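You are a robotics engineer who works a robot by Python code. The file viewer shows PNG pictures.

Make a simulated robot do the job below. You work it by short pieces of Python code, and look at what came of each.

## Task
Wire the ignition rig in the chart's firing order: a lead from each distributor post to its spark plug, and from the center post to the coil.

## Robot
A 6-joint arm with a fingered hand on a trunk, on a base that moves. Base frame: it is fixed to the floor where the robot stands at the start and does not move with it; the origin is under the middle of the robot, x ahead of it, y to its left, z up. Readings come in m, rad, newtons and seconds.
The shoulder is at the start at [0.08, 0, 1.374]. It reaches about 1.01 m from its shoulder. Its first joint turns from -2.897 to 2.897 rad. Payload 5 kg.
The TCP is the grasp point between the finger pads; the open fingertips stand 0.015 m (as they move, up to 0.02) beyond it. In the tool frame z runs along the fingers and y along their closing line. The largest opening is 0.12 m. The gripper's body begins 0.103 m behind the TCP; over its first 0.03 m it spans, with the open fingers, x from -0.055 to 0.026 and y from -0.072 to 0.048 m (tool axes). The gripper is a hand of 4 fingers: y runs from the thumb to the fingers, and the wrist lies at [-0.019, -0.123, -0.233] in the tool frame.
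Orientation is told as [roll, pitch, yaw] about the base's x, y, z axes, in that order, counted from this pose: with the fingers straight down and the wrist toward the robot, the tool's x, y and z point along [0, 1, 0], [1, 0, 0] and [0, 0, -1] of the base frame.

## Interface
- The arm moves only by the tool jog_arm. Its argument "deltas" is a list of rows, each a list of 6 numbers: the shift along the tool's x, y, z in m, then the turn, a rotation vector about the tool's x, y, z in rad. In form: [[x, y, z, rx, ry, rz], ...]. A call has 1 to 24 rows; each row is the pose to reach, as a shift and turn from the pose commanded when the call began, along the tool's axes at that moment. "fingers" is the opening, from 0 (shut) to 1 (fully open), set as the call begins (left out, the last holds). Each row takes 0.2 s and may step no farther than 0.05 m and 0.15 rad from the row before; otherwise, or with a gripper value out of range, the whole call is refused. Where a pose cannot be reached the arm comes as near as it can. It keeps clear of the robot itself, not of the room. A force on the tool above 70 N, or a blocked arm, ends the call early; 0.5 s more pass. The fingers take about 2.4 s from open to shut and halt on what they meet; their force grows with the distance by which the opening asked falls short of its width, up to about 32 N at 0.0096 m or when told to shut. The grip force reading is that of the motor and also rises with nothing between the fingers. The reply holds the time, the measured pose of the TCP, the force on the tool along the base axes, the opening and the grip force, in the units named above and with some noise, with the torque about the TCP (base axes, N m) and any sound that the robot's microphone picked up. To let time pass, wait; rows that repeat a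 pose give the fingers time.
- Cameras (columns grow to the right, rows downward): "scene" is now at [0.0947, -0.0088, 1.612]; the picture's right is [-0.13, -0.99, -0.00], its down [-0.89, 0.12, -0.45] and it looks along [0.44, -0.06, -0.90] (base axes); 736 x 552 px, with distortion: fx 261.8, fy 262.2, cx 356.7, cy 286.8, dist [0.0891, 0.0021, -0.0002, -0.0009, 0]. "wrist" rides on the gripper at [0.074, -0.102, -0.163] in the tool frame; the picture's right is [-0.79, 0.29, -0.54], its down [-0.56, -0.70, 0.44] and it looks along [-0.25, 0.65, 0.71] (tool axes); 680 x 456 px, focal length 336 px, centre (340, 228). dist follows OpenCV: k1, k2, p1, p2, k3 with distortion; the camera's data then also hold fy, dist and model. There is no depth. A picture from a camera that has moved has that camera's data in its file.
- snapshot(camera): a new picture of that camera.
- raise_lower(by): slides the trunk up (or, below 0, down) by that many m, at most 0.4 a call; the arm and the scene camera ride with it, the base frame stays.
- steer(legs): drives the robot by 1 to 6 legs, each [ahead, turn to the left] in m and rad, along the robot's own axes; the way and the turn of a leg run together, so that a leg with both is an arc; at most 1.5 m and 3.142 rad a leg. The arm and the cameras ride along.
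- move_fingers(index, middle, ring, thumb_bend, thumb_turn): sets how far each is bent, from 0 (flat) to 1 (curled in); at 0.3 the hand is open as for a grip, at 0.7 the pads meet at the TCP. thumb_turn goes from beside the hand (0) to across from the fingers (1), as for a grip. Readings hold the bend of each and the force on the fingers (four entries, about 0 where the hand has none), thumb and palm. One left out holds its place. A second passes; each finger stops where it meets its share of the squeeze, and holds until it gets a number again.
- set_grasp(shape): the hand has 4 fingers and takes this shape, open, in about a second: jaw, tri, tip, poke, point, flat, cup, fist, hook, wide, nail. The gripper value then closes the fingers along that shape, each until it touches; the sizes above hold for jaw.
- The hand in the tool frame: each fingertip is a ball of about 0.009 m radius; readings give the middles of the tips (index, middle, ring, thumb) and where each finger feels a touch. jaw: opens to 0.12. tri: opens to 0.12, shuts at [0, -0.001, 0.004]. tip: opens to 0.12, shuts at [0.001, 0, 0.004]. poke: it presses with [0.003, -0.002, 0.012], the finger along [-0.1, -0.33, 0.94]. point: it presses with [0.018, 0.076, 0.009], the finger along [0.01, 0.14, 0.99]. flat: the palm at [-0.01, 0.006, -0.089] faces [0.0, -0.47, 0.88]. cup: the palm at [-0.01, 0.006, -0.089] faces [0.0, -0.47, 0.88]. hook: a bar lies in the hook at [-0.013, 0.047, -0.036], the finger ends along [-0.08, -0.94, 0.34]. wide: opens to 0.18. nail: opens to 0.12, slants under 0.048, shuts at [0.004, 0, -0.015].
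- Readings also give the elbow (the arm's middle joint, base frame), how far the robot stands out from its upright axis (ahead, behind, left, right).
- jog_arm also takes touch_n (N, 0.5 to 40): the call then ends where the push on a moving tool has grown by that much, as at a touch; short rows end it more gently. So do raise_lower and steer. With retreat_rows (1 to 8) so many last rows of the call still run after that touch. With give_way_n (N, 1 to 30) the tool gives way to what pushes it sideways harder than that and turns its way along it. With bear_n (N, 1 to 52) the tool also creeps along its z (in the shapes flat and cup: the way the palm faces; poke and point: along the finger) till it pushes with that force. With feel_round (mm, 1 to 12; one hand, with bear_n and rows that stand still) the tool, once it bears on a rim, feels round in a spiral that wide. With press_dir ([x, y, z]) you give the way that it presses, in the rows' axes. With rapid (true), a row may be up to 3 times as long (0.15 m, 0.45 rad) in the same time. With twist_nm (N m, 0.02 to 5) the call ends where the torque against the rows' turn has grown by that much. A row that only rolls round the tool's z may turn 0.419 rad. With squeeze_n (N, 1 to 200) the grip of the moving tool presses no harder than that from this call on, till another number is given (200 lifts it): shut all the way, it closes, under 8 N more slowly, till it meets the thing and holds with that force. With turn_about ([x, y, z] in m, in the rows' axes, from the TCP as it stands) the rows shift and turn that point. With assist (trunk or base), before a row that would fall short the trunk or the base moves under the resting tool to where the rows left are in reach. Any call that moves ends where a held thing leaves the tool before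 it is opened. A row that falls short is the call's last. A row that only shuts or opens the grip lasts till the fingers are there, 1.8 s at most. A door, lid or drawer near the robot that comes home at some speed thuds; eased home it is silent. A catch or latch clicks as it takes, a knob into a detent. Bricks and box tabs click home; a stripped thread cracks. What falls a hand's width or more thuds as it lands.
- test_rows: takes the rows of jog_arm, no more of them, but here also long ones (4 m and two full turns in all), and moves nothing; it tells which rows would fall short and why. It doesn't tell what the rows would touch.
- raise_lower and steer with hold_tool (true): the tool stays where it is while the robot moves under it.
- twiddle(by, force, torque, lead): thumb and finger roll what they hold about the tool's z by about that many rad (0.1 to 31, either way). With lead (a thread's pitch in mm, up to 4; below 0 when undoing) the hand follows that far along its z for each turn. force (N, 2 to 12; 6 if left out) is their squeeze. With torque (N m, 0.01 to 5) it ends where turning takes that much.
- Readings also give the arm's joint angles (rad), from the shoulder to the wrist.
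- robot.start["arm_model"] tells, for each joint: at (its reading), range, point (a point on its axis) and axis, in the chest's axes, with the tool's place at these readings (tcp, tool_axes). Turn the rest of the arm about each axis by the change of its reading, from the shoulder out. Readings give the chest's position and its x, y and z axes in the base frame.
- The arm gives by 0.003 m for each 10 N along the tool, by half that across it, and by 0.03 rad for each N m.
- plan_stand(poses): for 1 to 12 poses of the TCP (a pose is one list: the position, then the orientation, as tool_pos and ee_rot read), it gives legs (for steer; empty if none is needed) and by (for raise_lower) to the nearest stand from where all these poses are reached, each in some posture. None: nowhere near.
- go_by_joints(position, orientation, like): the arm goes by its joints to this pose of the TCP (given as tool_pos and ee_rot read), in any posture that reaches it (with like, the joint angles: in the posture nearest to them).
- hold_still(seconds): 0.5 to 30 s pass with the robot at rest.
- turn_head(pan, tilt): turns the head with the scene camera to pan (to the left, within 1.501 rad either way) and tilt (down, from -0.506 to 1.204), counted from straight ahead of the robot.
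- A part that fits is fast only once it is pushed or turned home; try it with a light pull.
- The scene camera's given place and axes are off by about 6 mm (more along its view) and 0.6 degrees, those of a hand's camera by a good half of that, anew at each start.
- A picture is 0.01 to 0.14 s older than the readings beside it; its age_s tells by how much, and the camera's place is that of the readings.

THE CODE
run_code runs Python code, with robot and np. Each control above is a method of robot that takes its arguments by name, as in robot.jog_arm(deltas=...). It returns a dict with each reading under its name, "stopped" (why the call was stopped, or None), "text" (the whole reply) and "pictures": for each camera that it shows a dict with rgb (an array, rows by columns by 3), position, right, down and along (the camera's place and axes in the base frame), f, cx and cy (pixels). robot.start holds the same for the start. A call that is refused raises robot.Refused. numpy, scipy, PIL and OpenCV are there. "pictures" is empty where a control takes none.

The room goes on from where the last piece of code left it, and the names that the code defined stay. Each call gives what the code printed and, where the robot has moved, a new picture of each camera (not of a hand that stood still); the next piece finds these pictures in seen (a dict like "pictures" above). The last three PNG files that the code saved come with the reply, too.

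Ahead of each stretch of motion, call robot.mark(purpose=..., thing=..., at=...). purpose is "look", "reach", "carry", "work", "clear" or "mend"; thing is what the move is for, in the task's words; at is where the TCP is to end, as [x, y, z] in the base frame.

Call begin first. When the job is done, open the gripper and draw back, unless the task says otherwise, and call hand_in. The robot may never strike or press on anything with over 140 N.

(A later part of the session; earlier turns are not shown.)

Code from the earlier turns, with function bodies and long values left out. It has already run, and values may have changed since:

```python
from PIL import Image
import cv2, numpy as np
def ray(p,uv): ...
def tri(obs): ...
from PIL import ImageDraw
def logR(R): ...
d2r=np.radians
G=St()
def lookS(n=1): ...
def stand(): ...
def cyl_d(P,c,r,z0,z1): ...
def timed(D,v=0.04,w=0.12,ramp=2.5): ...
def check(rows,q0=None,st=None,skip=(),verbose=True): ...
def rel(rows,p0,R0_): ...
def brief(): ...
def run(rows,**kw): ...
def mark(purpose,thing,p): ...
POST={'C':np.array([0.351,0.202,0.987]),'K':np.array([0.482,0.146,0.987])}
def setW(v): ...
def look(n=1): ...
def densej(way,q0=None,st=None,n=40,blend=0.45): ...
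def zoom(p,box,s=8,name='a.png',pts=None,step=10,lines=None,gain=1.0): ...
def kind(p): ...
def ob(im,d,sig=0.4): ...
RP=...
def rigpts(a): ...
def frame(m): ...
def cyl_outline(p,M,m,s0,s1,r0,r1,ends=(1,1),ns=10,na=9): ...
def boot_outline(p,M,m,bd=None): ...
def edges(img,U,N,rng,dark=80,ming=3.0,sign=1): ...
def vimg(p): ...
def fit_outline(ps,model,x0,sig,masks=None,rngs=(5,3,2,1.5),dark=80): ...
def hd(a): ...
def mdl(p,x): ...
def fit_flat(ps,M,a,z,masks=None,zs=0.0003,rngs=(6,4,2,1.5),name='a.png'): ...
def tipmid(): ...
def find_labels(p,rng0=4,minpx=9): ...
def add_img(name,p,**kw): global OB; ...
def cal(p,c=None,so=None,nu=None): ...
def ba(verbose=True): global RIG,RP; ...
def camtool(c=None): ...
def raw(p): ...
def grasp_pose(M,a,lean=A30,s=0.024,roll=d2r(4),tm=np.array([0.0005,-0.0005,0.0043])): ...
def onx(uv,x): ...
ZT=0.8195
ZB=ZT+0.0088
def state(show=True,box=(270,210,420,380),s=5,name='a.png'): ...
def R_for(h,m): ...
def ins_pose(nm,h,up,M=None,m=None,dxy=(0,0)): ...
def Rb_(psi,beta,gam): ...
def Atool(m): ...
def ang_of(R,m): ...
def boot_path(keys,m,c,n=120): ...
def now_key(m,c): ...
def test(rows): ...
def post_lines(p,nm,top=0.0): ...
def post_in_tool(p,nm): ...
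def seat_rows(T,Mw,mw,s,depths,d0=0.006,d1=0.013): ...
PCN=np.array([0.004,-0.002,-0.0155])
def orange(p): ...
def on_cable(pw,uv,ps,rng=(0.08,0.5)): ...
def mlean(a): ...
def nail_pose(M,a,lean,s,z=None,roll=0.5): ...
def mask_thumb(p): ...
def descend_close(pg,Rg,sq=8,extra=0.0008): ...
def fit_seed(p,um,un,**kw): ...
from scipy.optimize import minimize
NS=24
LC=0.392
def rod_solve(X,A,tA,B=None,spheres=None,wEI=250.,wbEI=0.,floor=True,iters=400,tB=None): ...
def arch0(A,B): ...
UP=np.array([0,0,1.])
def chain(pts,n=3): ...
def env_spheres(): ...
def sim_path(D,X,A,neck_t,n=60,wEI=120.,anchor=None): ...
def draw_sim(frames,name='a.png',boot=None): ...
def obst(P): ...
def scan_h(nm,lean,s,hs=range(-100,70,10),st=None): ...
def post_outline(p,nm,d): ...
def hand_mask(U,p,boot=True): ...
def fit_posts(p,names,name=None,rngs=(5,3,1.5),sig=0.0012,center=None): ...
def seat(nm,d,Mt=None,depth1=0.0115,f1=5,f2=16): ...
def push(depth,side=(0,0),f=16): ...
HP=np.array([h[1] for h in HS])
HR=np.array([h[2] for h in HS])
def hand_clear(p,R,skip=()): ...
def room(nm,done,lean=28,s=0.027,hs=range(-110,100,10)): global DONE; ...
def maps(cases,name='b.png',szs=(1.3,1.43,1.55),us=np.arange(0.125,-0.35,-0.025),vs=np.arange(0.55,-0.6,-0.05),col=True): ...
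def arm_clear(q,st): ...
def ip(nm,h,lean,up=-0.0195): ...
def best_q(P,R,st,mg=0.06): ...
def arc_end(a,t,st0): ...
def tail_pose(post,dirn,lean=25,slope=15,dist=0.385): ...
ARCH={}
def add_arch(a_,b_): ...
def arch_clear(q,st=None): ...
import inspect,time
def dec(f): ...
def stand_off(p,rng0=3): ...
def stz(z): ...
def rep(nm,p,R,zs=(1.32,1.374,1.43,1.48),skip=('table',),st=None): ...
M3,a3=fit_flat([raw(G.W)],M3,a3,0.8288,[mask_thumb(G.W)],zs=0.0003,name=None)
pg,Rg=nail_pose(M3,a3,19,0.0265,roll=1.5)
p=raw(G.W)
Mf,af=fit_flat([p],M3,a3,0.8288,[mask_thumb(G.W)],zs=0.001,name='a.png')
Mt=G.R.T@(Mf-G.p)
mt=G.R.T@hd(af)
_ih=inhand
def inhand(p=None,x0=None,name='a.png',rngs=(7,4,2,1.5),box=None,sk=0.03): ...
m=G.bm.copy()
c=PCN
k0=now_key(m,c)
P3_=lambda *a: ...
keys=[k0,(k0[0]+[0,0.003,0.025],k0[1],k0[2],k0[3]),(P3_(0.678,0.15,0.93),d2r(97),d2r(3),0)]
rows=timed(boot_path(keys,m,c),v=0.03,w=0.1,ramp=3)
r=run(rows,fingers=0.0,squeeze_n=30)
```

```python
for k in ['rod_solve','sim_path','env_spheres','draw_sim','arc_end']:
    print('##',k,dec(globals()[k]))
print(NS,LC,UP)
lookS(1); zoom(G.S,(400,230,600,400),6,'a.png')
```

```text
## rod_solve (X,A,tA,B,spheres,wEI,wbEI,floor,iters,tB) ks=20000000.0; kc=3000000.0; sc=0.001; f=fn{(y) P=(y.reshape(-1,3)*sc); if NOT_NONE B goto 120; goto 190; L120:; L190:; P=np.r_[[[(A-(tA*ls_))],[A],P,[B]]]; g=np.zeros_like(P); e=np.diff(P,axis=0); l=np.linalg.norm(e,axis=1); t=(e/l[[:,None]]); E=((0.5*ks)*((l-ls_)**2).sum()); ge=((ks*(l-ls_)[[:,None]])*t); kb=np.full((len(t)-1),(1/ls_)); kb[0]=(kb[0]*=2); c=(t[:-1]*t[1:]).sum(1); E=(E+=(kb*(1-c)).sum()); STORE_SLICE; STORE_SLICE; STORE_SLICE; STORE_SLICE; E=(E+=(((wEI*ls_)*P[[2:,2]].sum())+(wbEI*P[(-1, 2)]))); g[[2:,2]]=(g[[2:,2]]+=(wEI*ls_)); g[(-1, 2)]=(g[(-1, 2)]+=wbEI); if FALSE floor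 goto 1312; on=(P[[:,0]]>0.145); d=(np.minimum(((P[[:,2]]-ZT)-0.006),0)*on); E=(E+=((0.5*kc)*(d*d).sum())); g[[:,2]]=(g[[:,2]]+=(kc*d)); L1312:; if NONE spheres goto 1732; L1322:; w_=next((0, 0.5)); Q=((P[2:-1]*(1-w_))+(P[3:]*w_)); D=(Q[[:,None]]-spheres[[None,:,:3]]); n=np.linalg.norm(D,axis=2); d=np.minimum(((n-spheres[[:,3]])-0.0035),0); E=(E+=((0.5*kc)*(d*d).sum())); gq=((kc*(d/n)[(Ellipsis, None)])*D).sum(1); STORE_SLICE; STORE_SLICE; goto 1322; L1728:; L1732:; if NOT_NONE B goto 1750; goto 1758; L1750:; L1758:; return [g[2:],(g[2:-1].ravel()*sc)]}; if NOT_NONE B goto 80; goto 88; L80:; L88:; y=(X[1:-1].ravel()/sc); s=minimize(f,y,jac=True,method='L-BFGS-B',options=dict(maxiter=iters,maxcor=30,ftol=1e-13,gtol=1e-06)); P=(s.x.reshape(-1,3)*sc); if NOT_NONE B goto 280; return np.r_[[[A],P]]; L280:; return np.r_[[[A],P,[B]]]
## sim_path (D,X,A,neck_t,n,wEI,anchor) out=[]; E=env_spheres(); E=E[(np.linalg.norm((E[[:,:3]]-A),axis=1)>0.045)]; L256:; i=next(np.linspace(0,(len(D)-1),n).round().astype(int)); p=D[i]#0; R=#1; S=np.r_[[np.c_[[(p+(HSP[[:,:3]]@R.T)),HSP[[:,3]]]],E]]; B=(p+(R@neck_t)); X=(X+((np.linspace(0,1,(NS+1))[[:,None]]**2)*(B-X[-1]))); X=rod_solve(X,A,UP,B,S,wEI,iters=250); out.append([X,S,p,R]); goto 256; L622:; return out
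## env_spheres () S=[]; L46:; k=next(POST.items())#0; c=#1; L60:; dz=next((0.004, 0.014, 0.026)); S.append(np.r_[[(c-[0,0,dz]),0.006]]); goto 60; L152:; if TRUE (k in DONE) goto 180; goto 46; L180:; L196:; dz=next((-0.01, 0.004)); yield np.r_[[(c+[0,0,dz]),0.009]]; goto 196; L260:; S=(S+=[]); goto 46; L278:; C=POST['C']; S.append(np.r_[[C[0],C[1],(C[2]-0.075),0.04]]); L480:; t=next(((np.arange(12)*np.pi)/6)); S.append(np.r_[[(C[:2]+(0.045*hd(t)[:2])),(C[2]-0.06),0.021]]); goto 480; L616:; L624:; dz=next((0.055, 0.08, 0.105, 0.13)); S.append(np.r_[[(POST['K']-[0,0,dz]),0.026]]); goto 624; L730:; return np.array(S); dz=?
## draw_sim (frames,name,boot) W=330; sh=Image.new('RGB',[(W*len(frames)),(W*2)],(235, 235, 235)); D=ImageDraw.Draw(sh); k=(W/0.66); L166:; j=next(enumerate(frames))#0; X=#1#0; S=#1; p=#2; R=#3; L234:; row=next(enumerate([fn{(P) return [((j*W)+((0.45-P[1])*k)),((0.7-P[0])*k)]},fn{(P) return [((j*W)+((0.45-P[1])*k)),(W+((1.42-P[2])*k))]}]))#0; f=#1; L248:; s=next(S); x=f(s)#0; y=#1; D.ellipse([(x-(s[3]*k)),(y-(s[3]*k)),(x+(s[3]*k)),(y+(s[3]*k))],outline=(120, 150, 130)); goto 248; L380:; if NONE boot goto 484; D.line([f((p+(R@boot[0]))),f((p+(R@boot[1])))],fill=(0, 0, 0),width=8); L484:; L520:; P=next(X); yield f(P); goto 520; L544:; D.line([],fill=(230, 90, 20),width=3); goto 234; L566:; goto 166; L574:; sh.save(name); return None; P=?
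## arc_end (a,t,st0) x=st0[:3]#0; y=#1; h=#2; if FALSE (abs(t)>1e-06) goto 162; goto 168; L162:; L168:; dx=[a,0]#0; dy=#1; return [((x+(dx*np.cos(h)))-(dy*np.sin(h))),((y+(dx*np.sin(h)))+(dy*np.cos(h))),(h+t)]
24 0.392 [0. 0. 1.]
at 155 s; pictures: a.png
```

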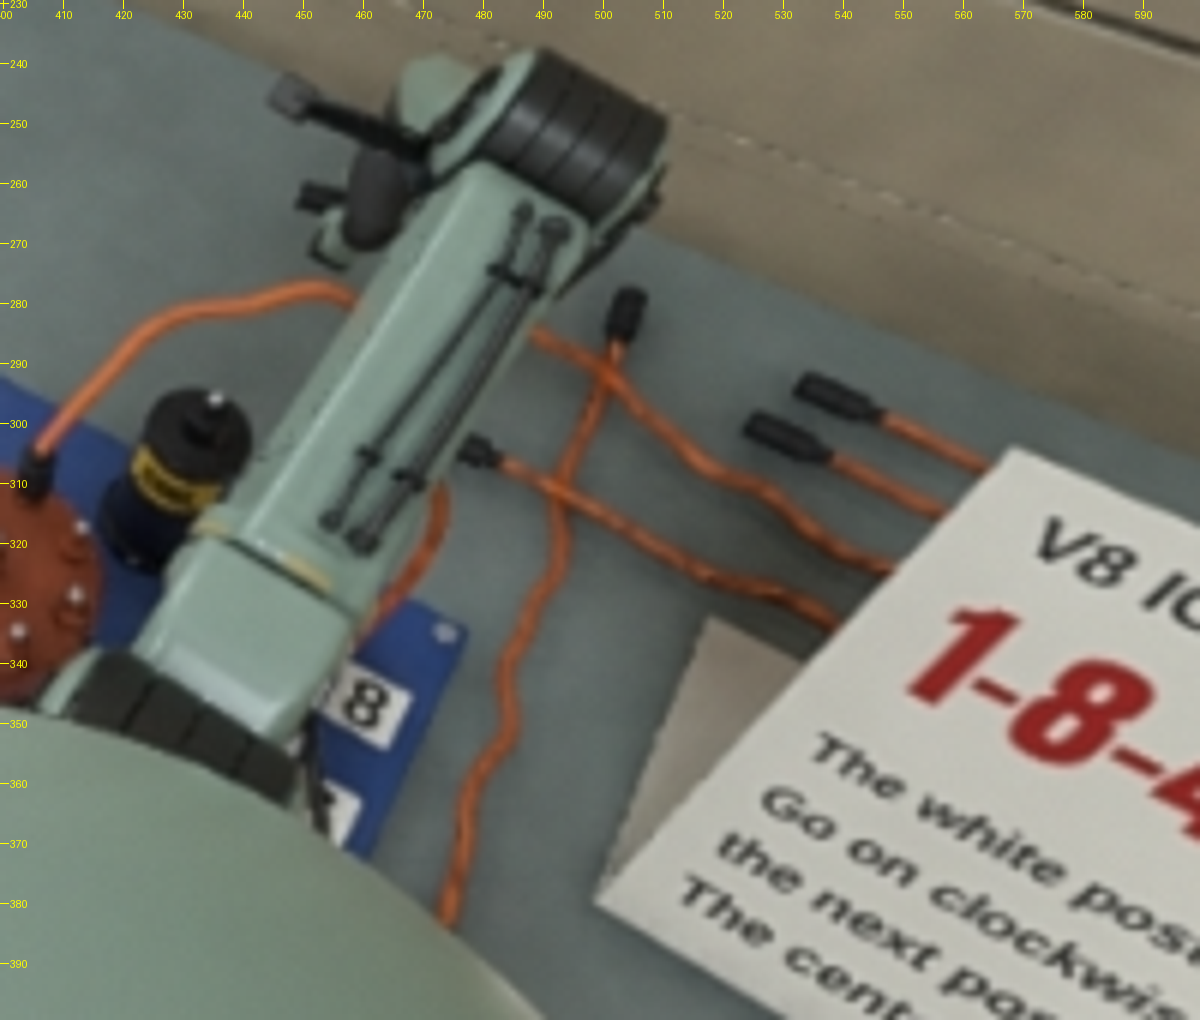

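```python
NC=24; lsc=LC/NC
def rodq(X,endA,endB,S=None,Xp=None,Np=None,w=120.,wb=16.,mu=0.7,iters=300,tail=False):
    """X nodes; endA/endB: None free, (pt,None) ball, (pt,t) clamped (t points into the cable). tail: last 2 segments are a free boot"""
    n=len(X); L0=np.full(n-1,lsc); rad=np.full(n,0.0035); W=np.full(n,w*lsc); kb=np.full(n-2,1/lsc)
    if tail: L0[-2:]=0.02125; rad[-2:]=0.0088; W[-2:]=wb/2; kb[-1]*=40; kb[-2]*=2
    ks=4e6; kc=1e6; sc=0.001
    free=np.ones(n,bool); X=X.copy()
    if endA is not None: free[0]=False; X[0]=endA[0]
    if endB is not None: free[-1]=False; X[-1]=endB[0]
    if S is not None: S=S[np.linalg.norm(X[:,None]-S[None,:,:3],axis=2).min(0)<S[:,3]+0.05]
    def full(P):
        g=np.zeros_like(P); e=np.diff(P,axis=0); l=np.linalg.norm(e,axis=1); t=e/l[:,None]
        E=0.5*ks*((l-L0)**2).sum(); ge=ks*(l-L0)[:,None]*t
        c=(t[:-1]*t[1:]).sum(1); E+=(kb*(1-c)).sum()
        gt=np.zeros_like(t); gt[:-1]-=kb[:,None]*t[1:]; gt[1:]-=kb[:,None]*t[:-1]
        if endA is not None and endA[1] is not None: E+=2/lsc*(1-t[0]@endA[1]); gt[0]-=2/lsc*endA[1]
        if endB is not None and endB[1] is not None: E+=2/lsc*(1+t[-1]@endB[1]); gt[-1]+=2/lsc*endB[1]
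        ge+=(gt-t*(gt*t).sum(1)[:,None])/l[:,None]; g[1:]+=ge; g[:-1]-=ge
        E+=(W*P[:,2]).sum(); g[:,2]+=W
        on=(P[:,0]>0.145)&(P[:,1]<0.58)&(P[:,1]>-0.69)&(P[:,2]>ZT-0.02)
        d=np.minimum(P[:,2]-ZT-rad,0)*on; E+=0.5*kc*(d*d).sum(); g[:,2]+=kc*d; N=-kc*d
        if Np is not None:
            dx=(P-Xp)[:,:2]; r=np.sqrt((dx**2).sum(1)+0.0007**2); E+=(mu*Np*r).sum(); g[:,:2]+=(mu*Np/r)[:,None]*dx
        if S is not None and len(S):
            for w_ in (0,0.33,0.67):
                Q=P[:-1]*(1-w_)+P[1:]*w_; D=Q[:,None]-S[None,:,:3]; nn=np.linalg.norm(D,axis=2); d=np.minimum(nn-S[:,3]-rad[:-1,None],0)
                if w_==0: d[0]=0
                E+=0.5*kc*(d*d).sum(); gq=((kc*d/nn)[...,None]*D).sum(1); g[:-1]+=gq*(1-w_); g[1:]+=gq*w_
        return E,g,N
    def f(y):
        P=X.copy(); P[free]=y.reshape(-1,3)*sc; E,g,_=full(P); return E,g[free].ravel()*sc
    s=minimize(f,X[free].ravel()/sc,jac=True,method='L-BFGS-B',options=dict(maxiter=iters,maxcor=30,ftol=1e-14,gtol=1e-7))
    X[free]=s.x.reshape(-1,3)*sc; E,g,N=full(X)
    return X,N,-g[0],-g[-1]
def env2():
    E=[env_spheres()]
    for sg in (1,-1): E.append([[u,RP['v0']+sg*RP['hw'],ZT+0.022,0.02] for u in np.arange(0.22,0.48,0.02)])
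    for A_ in ARCH.values(): E.append(np.c_[np.r_[A_,(A_[1:]+A_[:-1])/2],np.full(2*len(A_)-1,0.0045)])
    return np.concatenate(E)
EI=0.005
def sim_free(D,X,m,s=0.0267,n=90,clamped=False,iters=300):
    out=[]; E=env2(); neck=PCN-m*(0.0425-s); N=None
    sd=np.r_[0,np.cumsum([max(np.linalg.norm(b[0]-a[0]),0.1*np.linalg.norm(logR(a[1].T@b[1]))) for a,b in zip(D[:-1],D[1:])])]
    for i in np.minimum(np.searchsorted(sd,np.linspace(0,sd[-1],n)),len(D)-1):
        p,R=D[i]; S=np.r_[np.c_[p+HP@R.T,HR],E]; A=p+R@neck; Xp=X
        X=X+np.linspace(1,0,len(X))[:,None]*(A-X[0])
        X,N,fa,_=rodq(X,(A,-R@m if clamped else None),None,S,Xp,N,tail=True,iters=iters)
        mom=np.cross(-m*(0.0425-s),R.T@fa*EI)[1]
        out.append((X,S,p,R,-mom))
    return out
def draw2(fr,name='a.png',m=None,W=280):
    sh=Image.new('RGB',(W*len(fr),W*2),(235,235,235)); D=ImageDraw.Draw(sh); k=W/0.75
    for j,(X,S,p,R,*_) in enumerate(fr):
        for f in (lambda P:(j*W+(0.62-P[1])*k,(0.85-P[0])*k),lambda P:(j*W+(0.62-P[1])*k,W+(1.52-P[2])*k)):
            for s in S:
                x,y=f(s); D.ellipse((x-s[3]*k,y-s[3]*k,x+s[3]*k,y+s[3]*k),outline=(120,150,130))
            D.line([f(P) for P in X],fill=(230,90,20),width=3)
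        D.line([(j*W,0),(j*W,2*W)],fill=(0,0,0))
    sh.save(name)
m=mlean(d2r(16)); k0=now_key(m,c)
A=G.p+G.R@(PCN-m*0.016); t=np.linspace(0,1,NC+3)[:,None]
X0=A*(1-t)+np.array([0.69,-0.285,ZB])*t
top=POST['D3']+[0,0,0.027]
keys=[k0,(P3_(0.66,0.26,1.12),d2r(100),d2r(6),0),(P3_(0.635,0.39,1.27),d2r(104),d2r(10),0),(P3_(0.615,0.475,1.275),d2r(106),d2r(12),0),
      (P3_(0.545,0.425,1.235),d2r(110),d2r(20),0),(P3_(0.45,0.32,1.17),d2r(115),d2r(45),0),(top+[0.005,0.008,0.09],d2r(118),d2r(85),0),(top+[0,0,0.03],d2r(118),d2r(90),0)]
D=boot_path(keys,m,c,n=400)
t0=time.time(); out=sim_free(D,X0,m); print(time.time()-t0)
for o in out[::5]+[out[-1]]:
    d=o[3].T@(o[0][1]-o[0][0])/lsc
    print(o[2].round(3),'tail',o[0][-1].round(3),'dir tool',d.round(2),'mom %.4f'%o[4])
draw2([out[i] for i in (30,45,60,72,89)])
rows=timed(boot_path(keys[:-1],m,c),v=0.04,w=0.12); cc=check(rows)
if cc: print([min(arch_clear(q).values()) for q in cc['qs']])
```

```text
25.466097831726074
[0.68  0.151 0.913] tail [ 0.69  -0.275  0.83 ] dir tool [-0.93  0.01  0.37] mom -0.0017
[0.676 0.173 0.961] tail [ 0.689 -0.24   0.828] dir tool [-0.9  -0.02  0.44] mom -0.0033
[0.672 0.198 1.008] tail [ 0.687 -0.195  0.828] dir tool [-0.85 -0.04  0.52] mom -0.0030
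[0.668 0.227 1.055] tail [ 0.685 -0.141  0.828] dir tool [-0.8  -0.06  0.59] mom -0.0036
[0.663 0.255 1.099] tail [ 0.682 -0.08   0.828] dir tool [-0.75 -0.07  0.66] mom -0.0054
[0.658 0.284 1.143] tail [ 0.677 -0.009  0.828] dir tool [-0.72 -0.07  0.69] mom -0.0016
[0.653 0.312 1.188] tail [0.672 0.063 0.842] dir tool [-0.57 -0.06  0.82] mom -0.0051
[0.646 0.345 1.23 ] tail [0.659 0.204 0.832] dir tool [-0.45 -0.04  0.89] mom -0.0064
[0.637 0.39  1.254] tail [0.648 0.304 0.845] dir tool [-0.22 -0.01  0.98] mom -0.0030
[0.629 0.443 1.258] tail [0.638 0.378 0.845] dir tool [-0.24 -0.02  0.97] mom -0.0040
[0.603 0.465 1.254] tail [0.626 0.422 0.84 ] dir tool [-0.12  0.03  0.99] mom -0.0044
[0.566 0.436 1.231] tail [0.628 0.438 0.828] dir tool [ 0.09 -0.08  0.99] mom 0.0006
[0.53  0.402 1.208] tail [0.629 0.438 0.828] dir tool [ 0.24 -0.11  0.96] mom 0.0013
[0.499 0.365 1.188] tail [0.63  0.439 0.828] dir tool [ 0.32 -0.05  0.95] mom 0.0006
[0.469 0.326 1.168] tail [0.631 0.44  0.828] dir tool [0.46 0.09 0.88] mom -0.0000
[0.438 0.29  1.146] tail [0.632 0.441 0.828] dir tool [0.65 0.28 0.71] mom -0.0006
[0.404 0.253 1.126] tail [0.61  0.427 0.828] dir tool [0.73 0.22 0.65] mom -0.0078
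[0.387 0.231 1.082] tail [0.605 0.42  0.828] dir tool [0.94 0.1  0.33] mom -0.0010
[0.384 0.227 1.042] tail [0.606 0.421 0.829] dir tool [0.96 0.1  0.27] mom -0.0002
row 16 of 28 unreachable [0.5393 0.4118 1.214 ] last q [-0.0404  0.8485  1.7737 -0.1582 -1.9856  0.0836]
at 155 s; pictures: a.png
```

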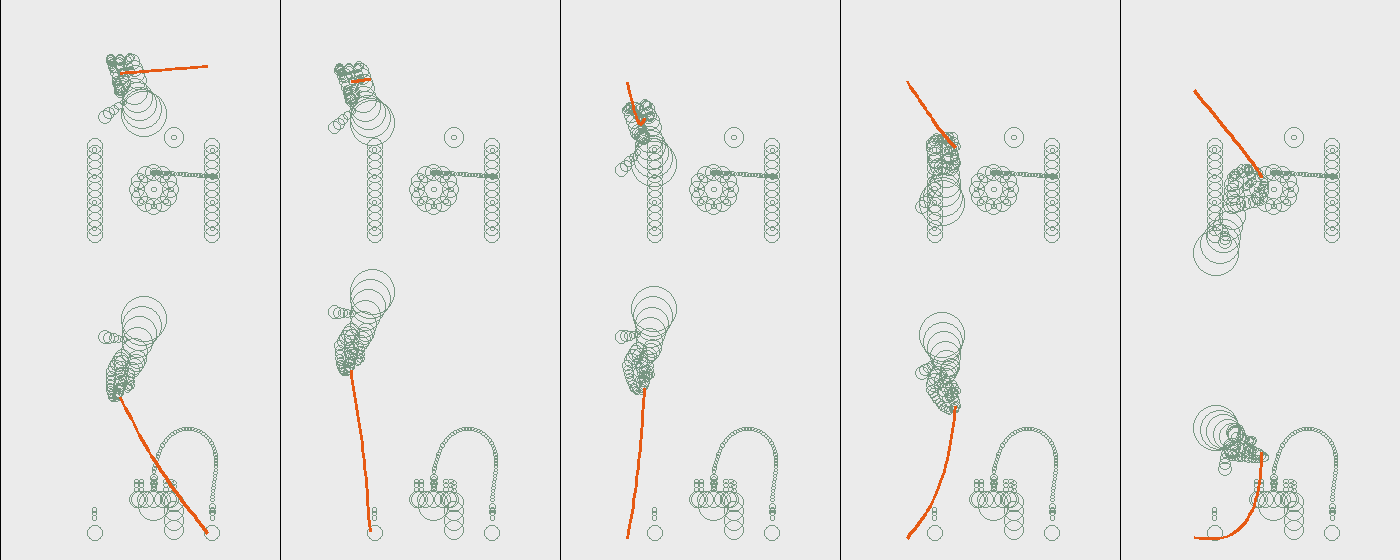

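```python
def sim_free(D,X,m,s=0.0267,n=90,clamped=False,iters=300,N=None):
    out=[]; E=env2(); neck=PCN-m*(0.0425-s)
    BS=np.array([np.r_[PCN+m*x,0.0088] for x in (0.002,0.009,0.016,0.021)])
    sd=np.r_[0,np.cumsum([max(np.linalg.norm(b[0]-a[0]),0.1*np.linalg.norm(logR(a[1].T@b[1]))) for a,b in zip(D[:-1],D[1:])])]
    for i in np.minimum(np.searchsorted(sd,np.linspace(0,sd[-1],n)),len(D)-1):
        p,R=D[i]; S=np.r_[np.c_[p+HP@R.T,HR],np.c_[p+BS[:,:3]@R.T,BS[:,3]],E]; A=p+R@neck; Xp=X
        X=X+np.linspace(1,0,len(X))[:,None]*(A-X[0])
        X,N,fa,_=rodq(X,(A,-R@m if clamped else None),None,S,Xp,N,tail=True,iters=iters)
        mom=np.cross(-m*(0.0425-s),R.T@fa*EI)[1]
        out.append((X,S,p,R,-mom))
    return out
Xtop=out[47][0]
def trial(keys,n=50,name='a.png'):
    D=boot_path(keys,m,c,n=400)
    rows=timed(D,v=0.04,w=0.12); q0=best_q(*D[0],stand(),mg=0.0); cc=check(rows,q0=q0)
    if cc: print('q6',np.array(cc['qs'])[:,4].round(2))
    A=D[0][0]+D[0][1]@(PCN-m*0.016); X=A+np.linspace(0,1,NC+3)[:,None]*np.array([0.002,0.002,-0.4345])
    o_=sim_free(D,X,m,n=n,iters=500)
    for o in o_[::5]+[o_[-1]]:
        d=o[3].T@(o[0][1]-o[0][0])/lsc
        print(o[2].round(3),'tail',o[0][-1].round(3),'dir tool',d.round(2),'mom %.4f'%o[4])
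    draw2([o_[i] for i in (n//5,2*n//5,3*n//5,4*n//5,n-1)],name)
    return o_
kA=[(P3_(0.635,0.485,1.272),d2r(112),d2r(14),0),(P3_(0.575,0.43,1.245),d2r(122),d2r(26),0),(P3_(0.50,0.36,1.205),d2r(128),d2r(40),0),(P3_(0.43,0.295,1.125),d2r(124),d2r(58),0),(top+[0,0,0.025],d2r(118),d2r(90),0)]
oA=trial(kA)
kB=[(P3_(0.705,0.385,1.272),d2r(112),d2r(14),0),(P3_(0.63,0.35,1.245),d2r(122),d2r(26),0),(P3_(0.535,0.31,1.205),d2r(128),d2r(40),0),(P3_(0.45,0.272,1.125),d2r(124),d2r(58),0),(top+[0,0,0.025],d2r(122),d2r(90),0)]
oB=trial(kB,name='b.png')
```

```text
row 5 of 16 unreachable [0.5199 0.3656 1.2006] last q [-0.032   0.7442  1.9402 -0.1864 -1.9966 -0.3314]
[0.638 0.483 1.256] tail [0.641 0.471 0.841] dir tool [-0.03  0.    1.  ] mom -0.0050
[0.608 0.453 1.243] tail [0.611 0.443 0.829] dir tool [0.08 0.   1.  ] mom -0.0048
[0.578 0.423 1.229] tail [0.629 0.46  0.828] dir tool [ 0.17 -0.08  0.98] mom 0.0007
[0.549 0.394 1.216] tail [0.629 0.46  0.828] dir tool [ 0.27 -0.04  0.96] mom 0.0004
[0.519 0.365 1.2  ] tail [0.63  0.461 0.828] dir tool [0.37 0.04 0.93] mom -0.0000
[0.492 0.338 1.179] tail [0.631 0.462 0.828] dir tool [0.47 0.1  0.88] mom -0.0003
[0.467 0.313 1.152] tail [0.632 0.463 0.828] dir tool [0.52 0.16 0.84] mom -0.0011
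[0.444 0.29  1.123] tail [0.634 0.464 0.828] dir tool [0.54 0.25 0.81] mom -0.0037
[0.422 0.267 1.093] tail [0.636 0.466 0.828] dir tool [0.56 0.38 0.74] mom -0.0069
[0.4   0.244 1.063] tail [0.635 0.462 0.828] dir tool [0.55 0.39 0.74] mom -0.0181
[0.384 0.227 1.037] tail [0.629 0.445 0.828] dir tool [0.55 0.39 0.74] mom -0.0228
rows 16 clear (0.026, 'thumb', 'D4', 14) joint margin 0.03 max step 0.16 end q [-0.45 -0.18  2.16 -1.26 -1.42 -0.29]
q6 [-1.75 -1.79 -1.86 -1.92 -1.96 -1.98 -1.97 -1.91 -1.83 -1.72 -1.62 -1.54 -1.47 -1.44 -1.42 -1.42]
[0.708 0.383 1.256] tail [0.711 0.371 0.841] dir tool [-0.03 -0.    1.  ] mom -0.0050
[0.67  0.363 1.243] tail [0.673 0.353 0.829] dir tool [0.08 0.   1.  ] mom -0.0048
[0.633 0.344 1.23 ] tail [0.691 0.362 0.828] dir tool [ 0.19 -0.09  0.98] mom 0.0009
[0.595 0.327 1.216] tail [0.692 0.362 0.828] dir tool [ 0.28 -0.06  0.96] mom 0.0006
[0.558 0.311 1.201] tail [0.693 0.362 0.828] dir tool [0.36 0.02 0.93] mom 0.0003
[0.524 0.294 1.179] tail [0.694 0.363 0.828] dir tool [0.44 0.08 0.89] mom 0.0001
[0.493 0.279 1.151] tail [0.696 0.363 0.828] dir tool [0.52 0.12 0.85] mom -0.0001
[0.465 0.265 1.122] tail [0.698 0.364 0.828] dir tool [0.53 0.19 0.83] mom -0.0020
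[0.435 0.251 1.092] tail [0.7   0.365 0.828] dir tool [0.55 0.32 0.77] mom -0.0044
[0.407 0.237 1.062] tail [0.702 0.366 0.828] dir tool [0.55 0.39 0.74] mom -0.0081
[0.385 0.228 1.037] tail [0.703 0.365 0.828] dir tool [0.45 0.52 0.73] mom -0.0139
at 155 s; pictures: a.png, b.png
```

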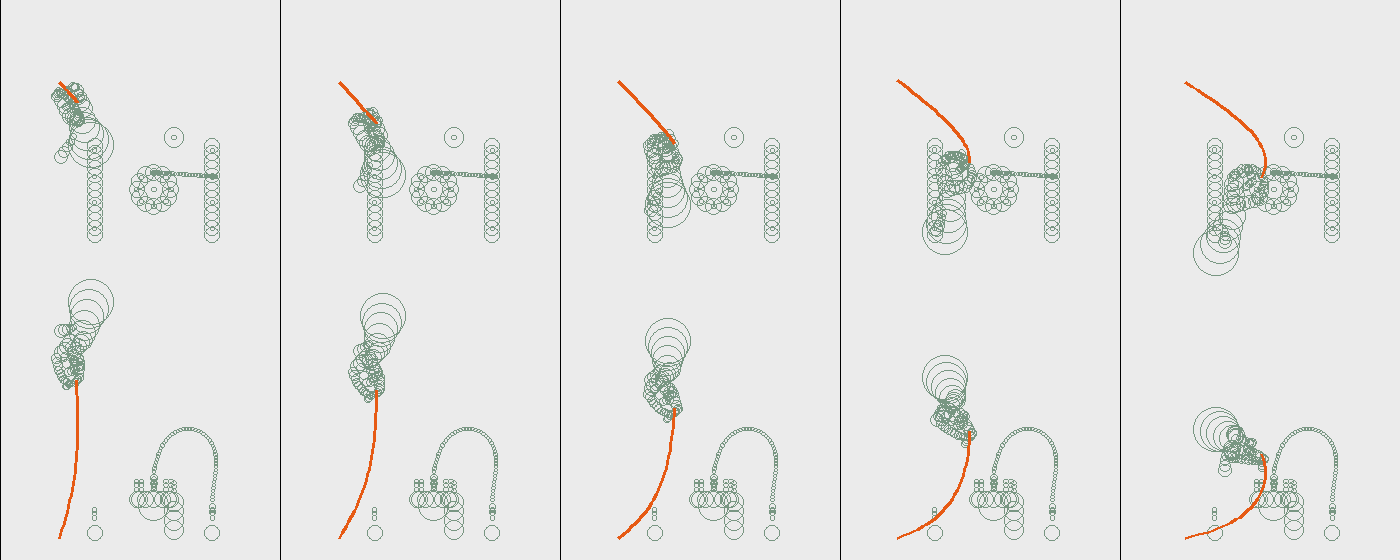

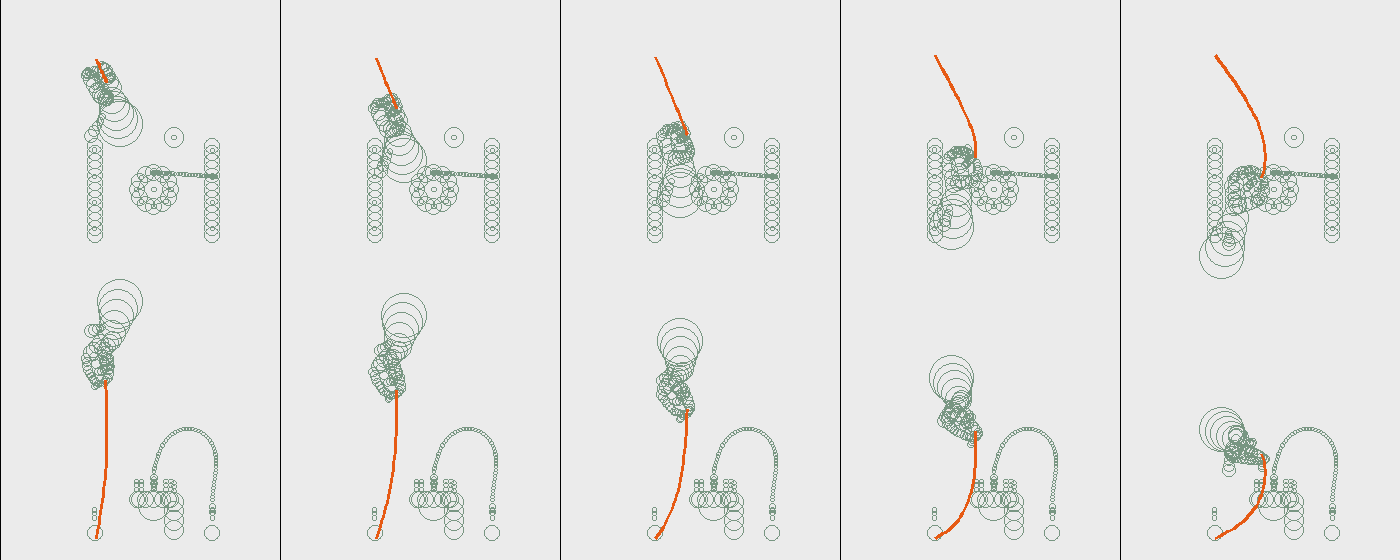

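```python
for d in (-10,0,10,20):
  for dist in (0.34,0.37):
    for ln in (25,35):
        p,R=tail_pose('D3',d,lean=ln,dist=dist); o=[]
        for z in (1.24,1.28,1.32,1.36):
            q=best_q(p,R,stz(z))
            o.append('-' if q is None else 'q3 %.2f q7 %.1f arm %.3f'%(q[2],q[5],arm_clear(q,stz(z))))
        print(d,dist,ln,o)
kC=[(P3_(0.725,0.27,1.272),d2r(108),d2r(12),0),(P3_(0.645,0.262,1.245),d2r(120),d2r(24),0),(P3_(0.545,0.254,1.205),d2r(130),d2r(42),0),(P3_(0.455,0.247,1.125),d2r(128),d2r(62),0),(top+[0,0,0.025],d2r(124),d2r(90),0)]
oC=trial(kC,name='a.png')
```

```text
-10 0.34 25 ['q3 0.88 q7 1.9 arm -0.080', 'q3 0.77 q7 2.0 arm -0.042', 'q3 0.62 q7 2.1 arm 0.004', '-']
-10 0.34 35 ['q3 1.07 q7 2.0 arm -0.092', 'q3 0.98 q7 2.1 arm -0.070', 'q3 0.86 q7 2.1 arm -0.042', 'q3 0.70 q7 2.2 arm -0.002']
-10 0.37 25 ['q3 0.62 q7 2.0 arm -0.035', 'q3 0.42 q7 2.1 arm 0.018', '-', '-']
-10 0.37 35 ['q3 0.89 q7 2.0 arm -0.088', 'q3 0.78 q7 2.1 arm -0.049', 'q3 0.61 q7 2.2 arm -0.001', '-']
0 0.34 25 ['q3 0.89 q7 1.8 arm -0.081', 'q3 0.78 q7 1.9 arm -0.043', 'q3 0.63 q7 2.0 arm 0.003', '-']
0 0.34 35 ['q3 1.08 q7 1.9 arm -0.069', 'q3 0.99 q7 2.0 arm -0.070', 'q3 0.88 q7 2.1 arm -0.044', 'q3 0.72 q7 2.1 arm -0.001']
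0 0.37 25 ['q3 0.62 q7 1.9 arm -0.034', 'q3 0.41 q7 2.0 arm 0.021', '-', '-']
0 0.37 35 ['q3 0.90 q7 2.0 arm -0.080', 'q3 0.78 q7 2.0 arm -0.050', 'q3 0.62 q7 2.1 arm -0.003', '-']
10 0.34 25 ['q3 0.93 q7 1.8 arm -0.059', 'q3 0.83 q7 1.8 arm -0.050', 'q3 0.69 q7 1.9 arm -0.008', 'q3 0.46 q7 2.0 arm 0.046']
10 0.34 35 ['q3 1.12 q7 1.8 arm -0.046', 'q3 1.04 q7 1.9 arm -0.047', 'q3 0.93 q7 2.0 arm -0.042', 'q3 0.78 q7 2.0 arm -0.007']
10 0.37 25 ['q3 0.68 q7 1.8 arm -0.045', 'q3 0.51 q7 1.9 arm 0.004', '-', '-']
10 0.37 35 ['q3 0.94 q7 1.9 arm -0.056', 'q3 0.84 q7 1.9 arm -0.054', 'q3 0.69 q7 2.0 arm -0.014', 'q3 0.43 q7 2.2 arm 0.042']
20 0.34 25 ['q3 1.01 q7 1.6 arm -0.034', 'q3 0.92 q7 1.7 arm -0.033', 'q3 0.79 q7 1.8 arm -0.014', 'q3 0.62 q7 1.9 arm 0.030']
20 0.34 35 ['q3 1.19 q7 1.7 arm -0.047', 'q3 1.11 q7 1.8 arm -0.023', 'q3 1.01 q7 1.9 arm -0.023', 'q3 0.87 q7 1.9 arm -0.008']
20 0.37 25 ['q3 0.78 q7 1.7 arm -0.039', 'q3 0.65 q7 1.8 arm -0.014', 'q3 0.43 q7 1.9 arm 0.041', '-']
20 0.37 35 ['q3 1.01 q7 1.8 arm -0.031', 'q3 0.92 q7 1.8 arm -0.031', 'q3 0.79 q7 1.9 arm -0.017', 'q3 0.60 q7 2.0 arm 0.024']
rows 16 clear (0.025, 'thumb', 'D4', 14) joint margin 0.02 max step 0.17 end q [-0.45 -0.2   2.18 -1.24 -1.38 -0.3 ]
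q6 [-1.78 -1.82 -1.88 -1.93 -1.97 -1.99 -1.98 -1.93 -1.83 -1.7  -1.58 -1.48 -1.41 -1.38 -1.38 -1.38]
[0.728 0.268 1.256] tail [0.73  0.255 0.841] dir tool [-0.07  0.    1.  ] mom -0.0050
[0.687 0.262 1.243] tail [0.689 0.252 0.829] dir tool [ 0.03 -0.    1.  ] mom -0.0049
[0.647 0.257 1.229] tail [0.721 0.254 0.828] dir tool [ 0.17 -0.05  0.98] mom 0.0007
[0.607 0.253 1.216] tail [0.722 0.254 0.828] dir tool [ 0.27 -0.01  0.96] mom 0.0005
[0.567 0.249 1.2  ] tail [0.723 0.255 0.828] dir tool [0.35 0.07 0.94] mom 0.0002
[0.531 0.245 1.178] tail [0.724 0.255 0.828] dir tool [0.43 0.11 0.9 ] mom 0.0002
[0.499 0.241 1.15 ] tail [0.725 0.255 0.828] dir tool [0.52 0.14 0.84] mom 0.0003
[0.469 0.238 1.12 ] tail [0.728 0.255 0.828] dir tool [0.53 0.19 0.83] mom -0.0020
[0.438 0.234 1.091] tail [0.73  0.255 0.828] dir tool [0.54 0.29 0.79] mom -0.0033
[0.408 0.231 1.062] tail [0.733 0.255 0.828] dir tool [0.55 0.39 0.74] mom -0.0040
[0.386 0.228 1.037] tail [0.733 0.255 0.828] dir tool [0.52 0.43 0.74] mom -0.0074
at 155 s; pictures: a.png
```

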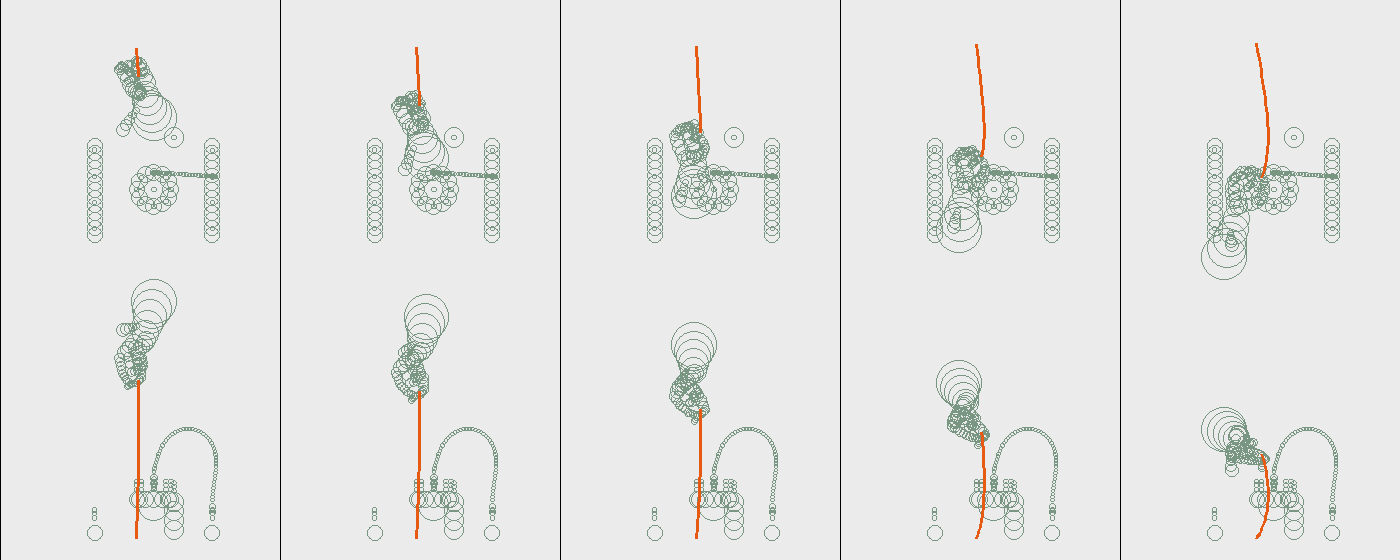

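```python
for a_ in (0.06,0.09):
    stF=arc_end(a_,0,stand()); print(stF)
    for d in (0,10,20):
        for dist in (0.35,0.38):
            p,R=tail_pose('D3',d,lean=28,dist=dist); o=[]
            for z in (1.374,1.40,1.43,1.46):
                s=(*stF,z); q=best_q(p,R,s)
                o.append('-' if q is None else 'q3 %.2f arm %.3f arch %.3f'%(q[2],arm_clear(q,s),arch_clear(q,s)['P6D4']))
            print(d,dist,o)
    for h in (-60,-75): rep('P3 %d'%h,*ip('P3',h,30),skip=('P3',),zs=(1.374,1.43),st=stF)
print(G.r['stands out'],G.r['trunk travel left (down, up)'])
```

```text
(np.float64(-0.021965485479319043), np.float64(0.10106444400025213), np.float64(0.4973380675808858))
0 0.35 ['q3 0.92 arm -0.018 arch 0.016', 'q3 0.82 arm 0.011 arch 0.025', 'q3 0.66 arm 0.045 arch 0.042', 'q3 0.37 arm 0.090 arch 0.077']
0 0.38 ['q3 0.69 arm 0.017 arch 0.019', 'q3 0.53 arm 0.052 arch 0.038', '-', '-']
10 0.35 ['q3 0.96 arm -0.024 arch 0.040', 'q3 0.86 arm 0.005 arch 0.047', 'q3 0.72 arm 0.039 arch 0.060', 'q3 0.49 arm 0.080 arch 0.084']
10 0.38 ['q3 0.75 arm 0.009 arch 0.040', 'q3 0.60 arm 0.046 arch 0.054', '-', '-']
20 0.35 ['q3 1.03 arm -0.021 arch 0.063', 'q3 0.94 arm 0.001 arch 0.069', 'q3 0.81 arm 0.033 arch 0.078', 'q3 0.63 arm 0.068 arch 0.094']
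20 0.38 ['q3 0.83 arm 0.001 arch 0.062', 'q3 0.71 arm 0.032 arch 0.071', 'q3 0.50 arm 0.077 arch 0.092', '-']
P3 -60 1.374 ([-0.87, -0.11, 2.03, -1.22, -1.82, 0.06], (0.015, 'thumb', 'P1'), 0.087, {'P6D4': 0.185})
P3 -60 1.43 ([-0.87, -0.13, 1.88, -1.18, -1.76, 0.22], (0.015, 'thumb', 'P1'), 0.093, {'P6D4': 0.185})
P3 -75 1.374 None
P3 -75 1.43 ([-0.81, -0.0, 1.75, -1.2, -1.95, 0.3], (0.018, 'thumb', 'P1'), 0.086, {'P6D4': 0.177})
(np.float64(0.0044001840070189285), np.float64(0.11537707731970762), np.float64(0.4973380675808858))
0 0.35 ['q3 1.10 arm -0.045 arch 0.012', 'q3 1.01 arm -0.018 arch 0.018', 'q3 0.90 arm 0.015 arch 0.028', 'q3 0.75 arm 0.047 arch 0.044']
0 0.38 ['q3 0.93 arm -0.020 arch 0.010', 'q3 0.83 arm 0.010 arch 0.018', 'q3 0.67 arm 0.046 arch 0.036', 'q3 0.41 arm 0.096 arch 0.074']
10 0.35 ['q3 1.13 arm -0.047 arch 0.036', 'q3 1.05 arm -0.022 arch 0.041', 'q3 0.94 arm 0.011 arch 0.049', 'q3 0.80 arm 0.043 arch 0.062']
10 0.38 ['q3 0.97 arm -0.026 arch 0.033', 'q3 0.87 arm 0.004 arch 0.040', 'q3 0.73 arm 0.042 arch 0.053', 'q3 0.51 arm 0.085 arch 0.081']
20 0.35 ['q3 1.19 arm -0.033 arch 0.059', 'q3 1.11 arm -0.019 arch 0.064', 'q3 1.00 arm 0.008 arch 0.070', 'q3 0.87 arm 0.039 arch 0.080']
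20 0.38 ['q3 1.03 arm -0.026 arch 0.056', 'q3 0.94 arm -0.002 arch 0.061', 'q3 0.81 arm 0.033 arch 0.071', 'q3 0.63 arm 0.073 arch 0.090']
P3 -60 1.374 ([-0.94, -0.16, 2.07, -1.23, -1.88, 0.08], (0.015, 'thumb', 'P1'), 0.076, {'P6D4': 0.185})
P3 -60 1.43 None
P3 -75 1.374 None
P3 -75 1.43 None
[0.761, 0.296, 0.338, 0.375] [-0.708, 0.132]
at 155 s; pictures: none, as the robot has not moved
```

```python
k0=now_key(m,c)
keys=[k0,(P3_(0.695,0.225,1.09),d2r(101),d2r(6),0),(P3_(0.708,0.295,1.225),d2r(106),d2r(10),0),(P3_(0.712,0.335,1.268),d2r(109),d2r(13),0)]
rows=timed(boot_path(keys,m,c),v=0.034,w=0.1,ramp=4)
cc=check(rows)
if cc and test(rows):
    r=run(rows)
    inhand(name=None); lookS(1); zoom(G.S,(300,150,600,400),4,'a.png')
```

```text
rows 16 clear (0.068, 'fore', 'D7', 0) joint margin 0.25 max step 0.06 end q [ 0.25  1.05  1.34  0.1  -1.75 -0.02]
every row is in reach
t 158.3 p [0.7134 0.3327 1.2518] F [ 0.2 -0.3 -0.7] w 0.0095 grip 13.5 stop None {'touch': [[0.0053, 0.0061, -0.014], None, None, [0.0038, -0.0105, -0.0157]]}
in hand: lean 13.8 skew -1.8 s 0.0267 off -0.0012 y 0.0000 r 0.0088 sd [2.3 1.7 0.2 0.7 0.5] (29, 0.24) M [ 0.0303 -0.006  -0.0106]
at 160 s; pictures: scene, wrist, a.png
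```

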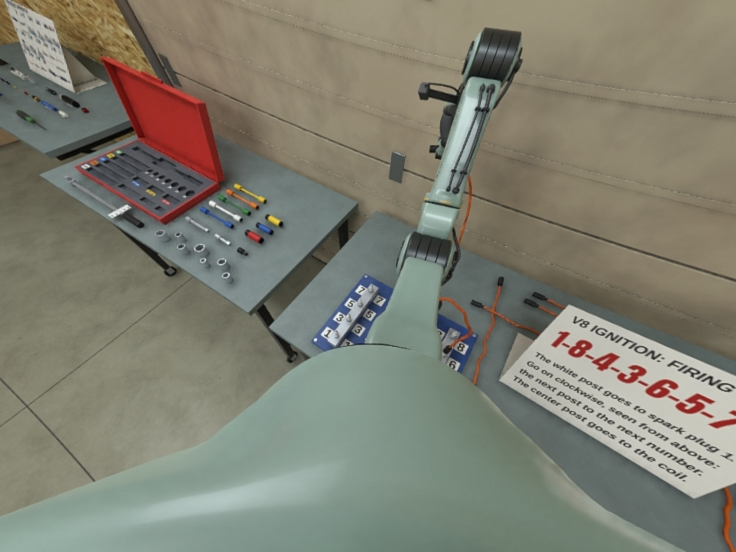

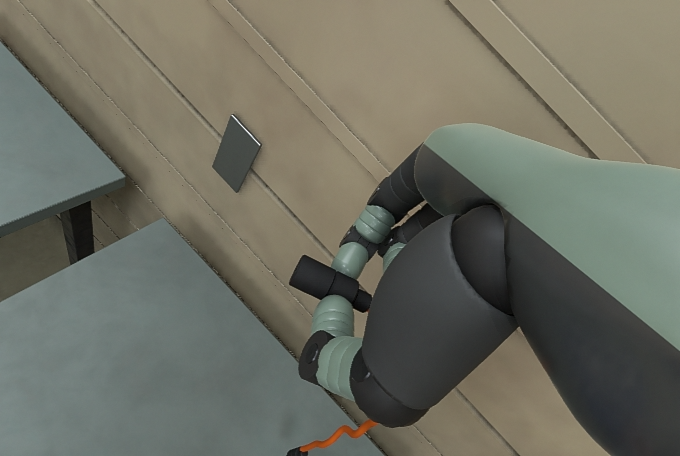

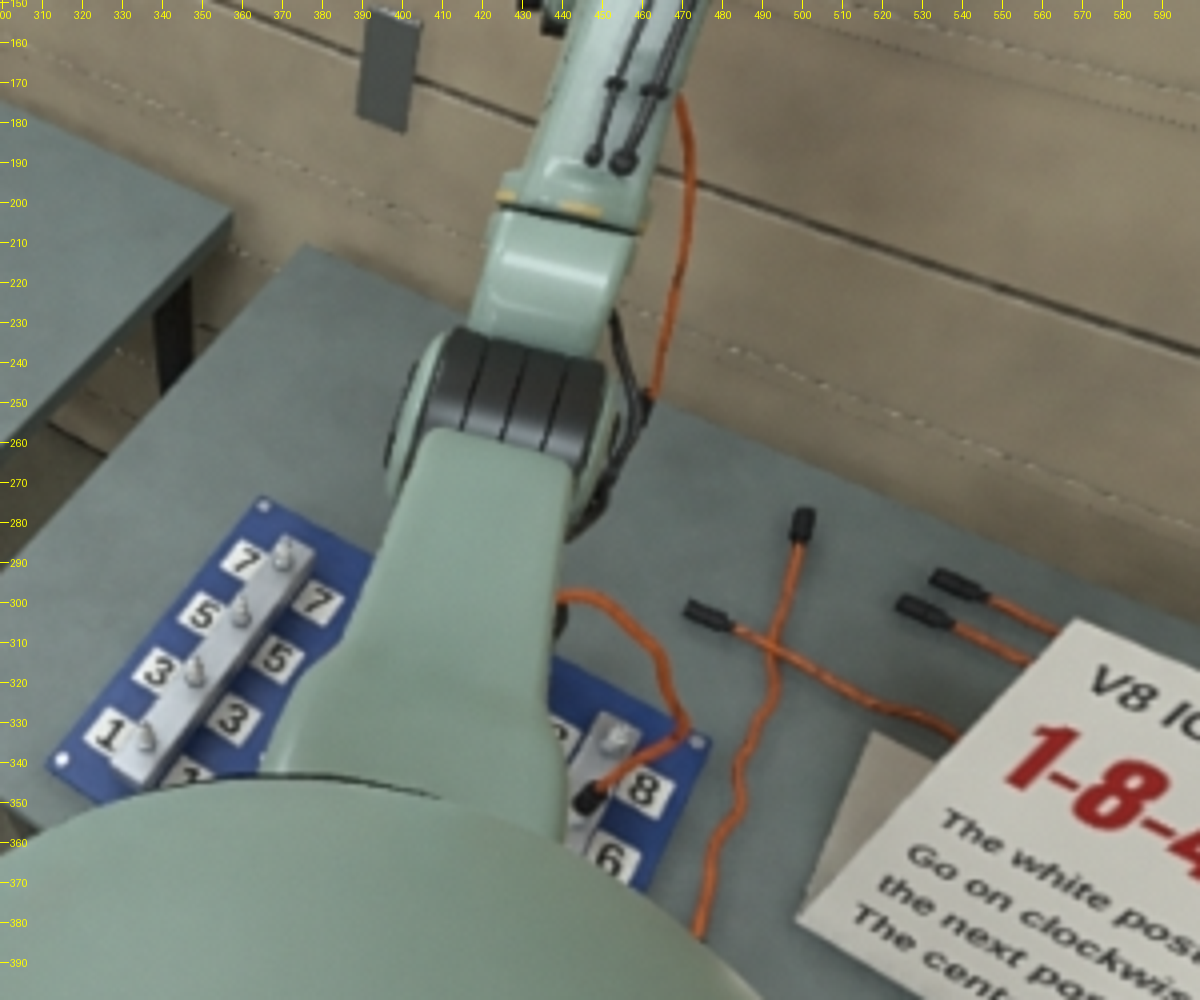

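```python
look(1); lookS(1); print(G.W.get('t'),G.r['t'])
G.ih=np.array([d2r(0),0,0.0265,0,0]); inhand(name='a.png')
pw=raw(G.W); ps=cal(G.S)
print(tri([(pw,np.array([300,451.])),(ps,np.array([461.5,249.]))]))
for uv in [(469,174),(472,190),(470,215),(463,245)]:
    o,d=ps['position'],ray(ps,np.array(uv,float)); d=np.ravel(d[-1] if isinstance(d,tuple) else d)
    print(uv,[(o+d*(u-o[0])/d[0]).round(3) for u in (0.72,0.75)])
zoom(G.S,(380,60,540,300),5,'b.png')
```

```text
None 158.3
in hand: lean 9.5 skew -0.2 s 0.0267 off -0.0015 y 0.0001 r 0.0088 sd [1.7 1.2 0.2 0.7 0.5] (31, 0.16) M [ 0.031  -0.0061 -0.0135]
(array([0.7392, 0.1723, 0.9304]), [0.0094, 0.0094])
(469, 174) [array([0.72 , 0.237, 1.221]), array([0.75 , 0.242, 1.202])]
(472, 190) [array([0.72 , 0.212, 1.181]), array([0.75 , 0.216, 1.16 ])]
(470, 215) [array([0.72 , 0.187, 1.102]), array([0.75 , 0.19 , 1.077])]
(463, 245) [array([0.72 , 0.165, 0.978]), array([0.75 , 0.167, 0.948])]
at 163 s; pictures: a.png, b.png
```

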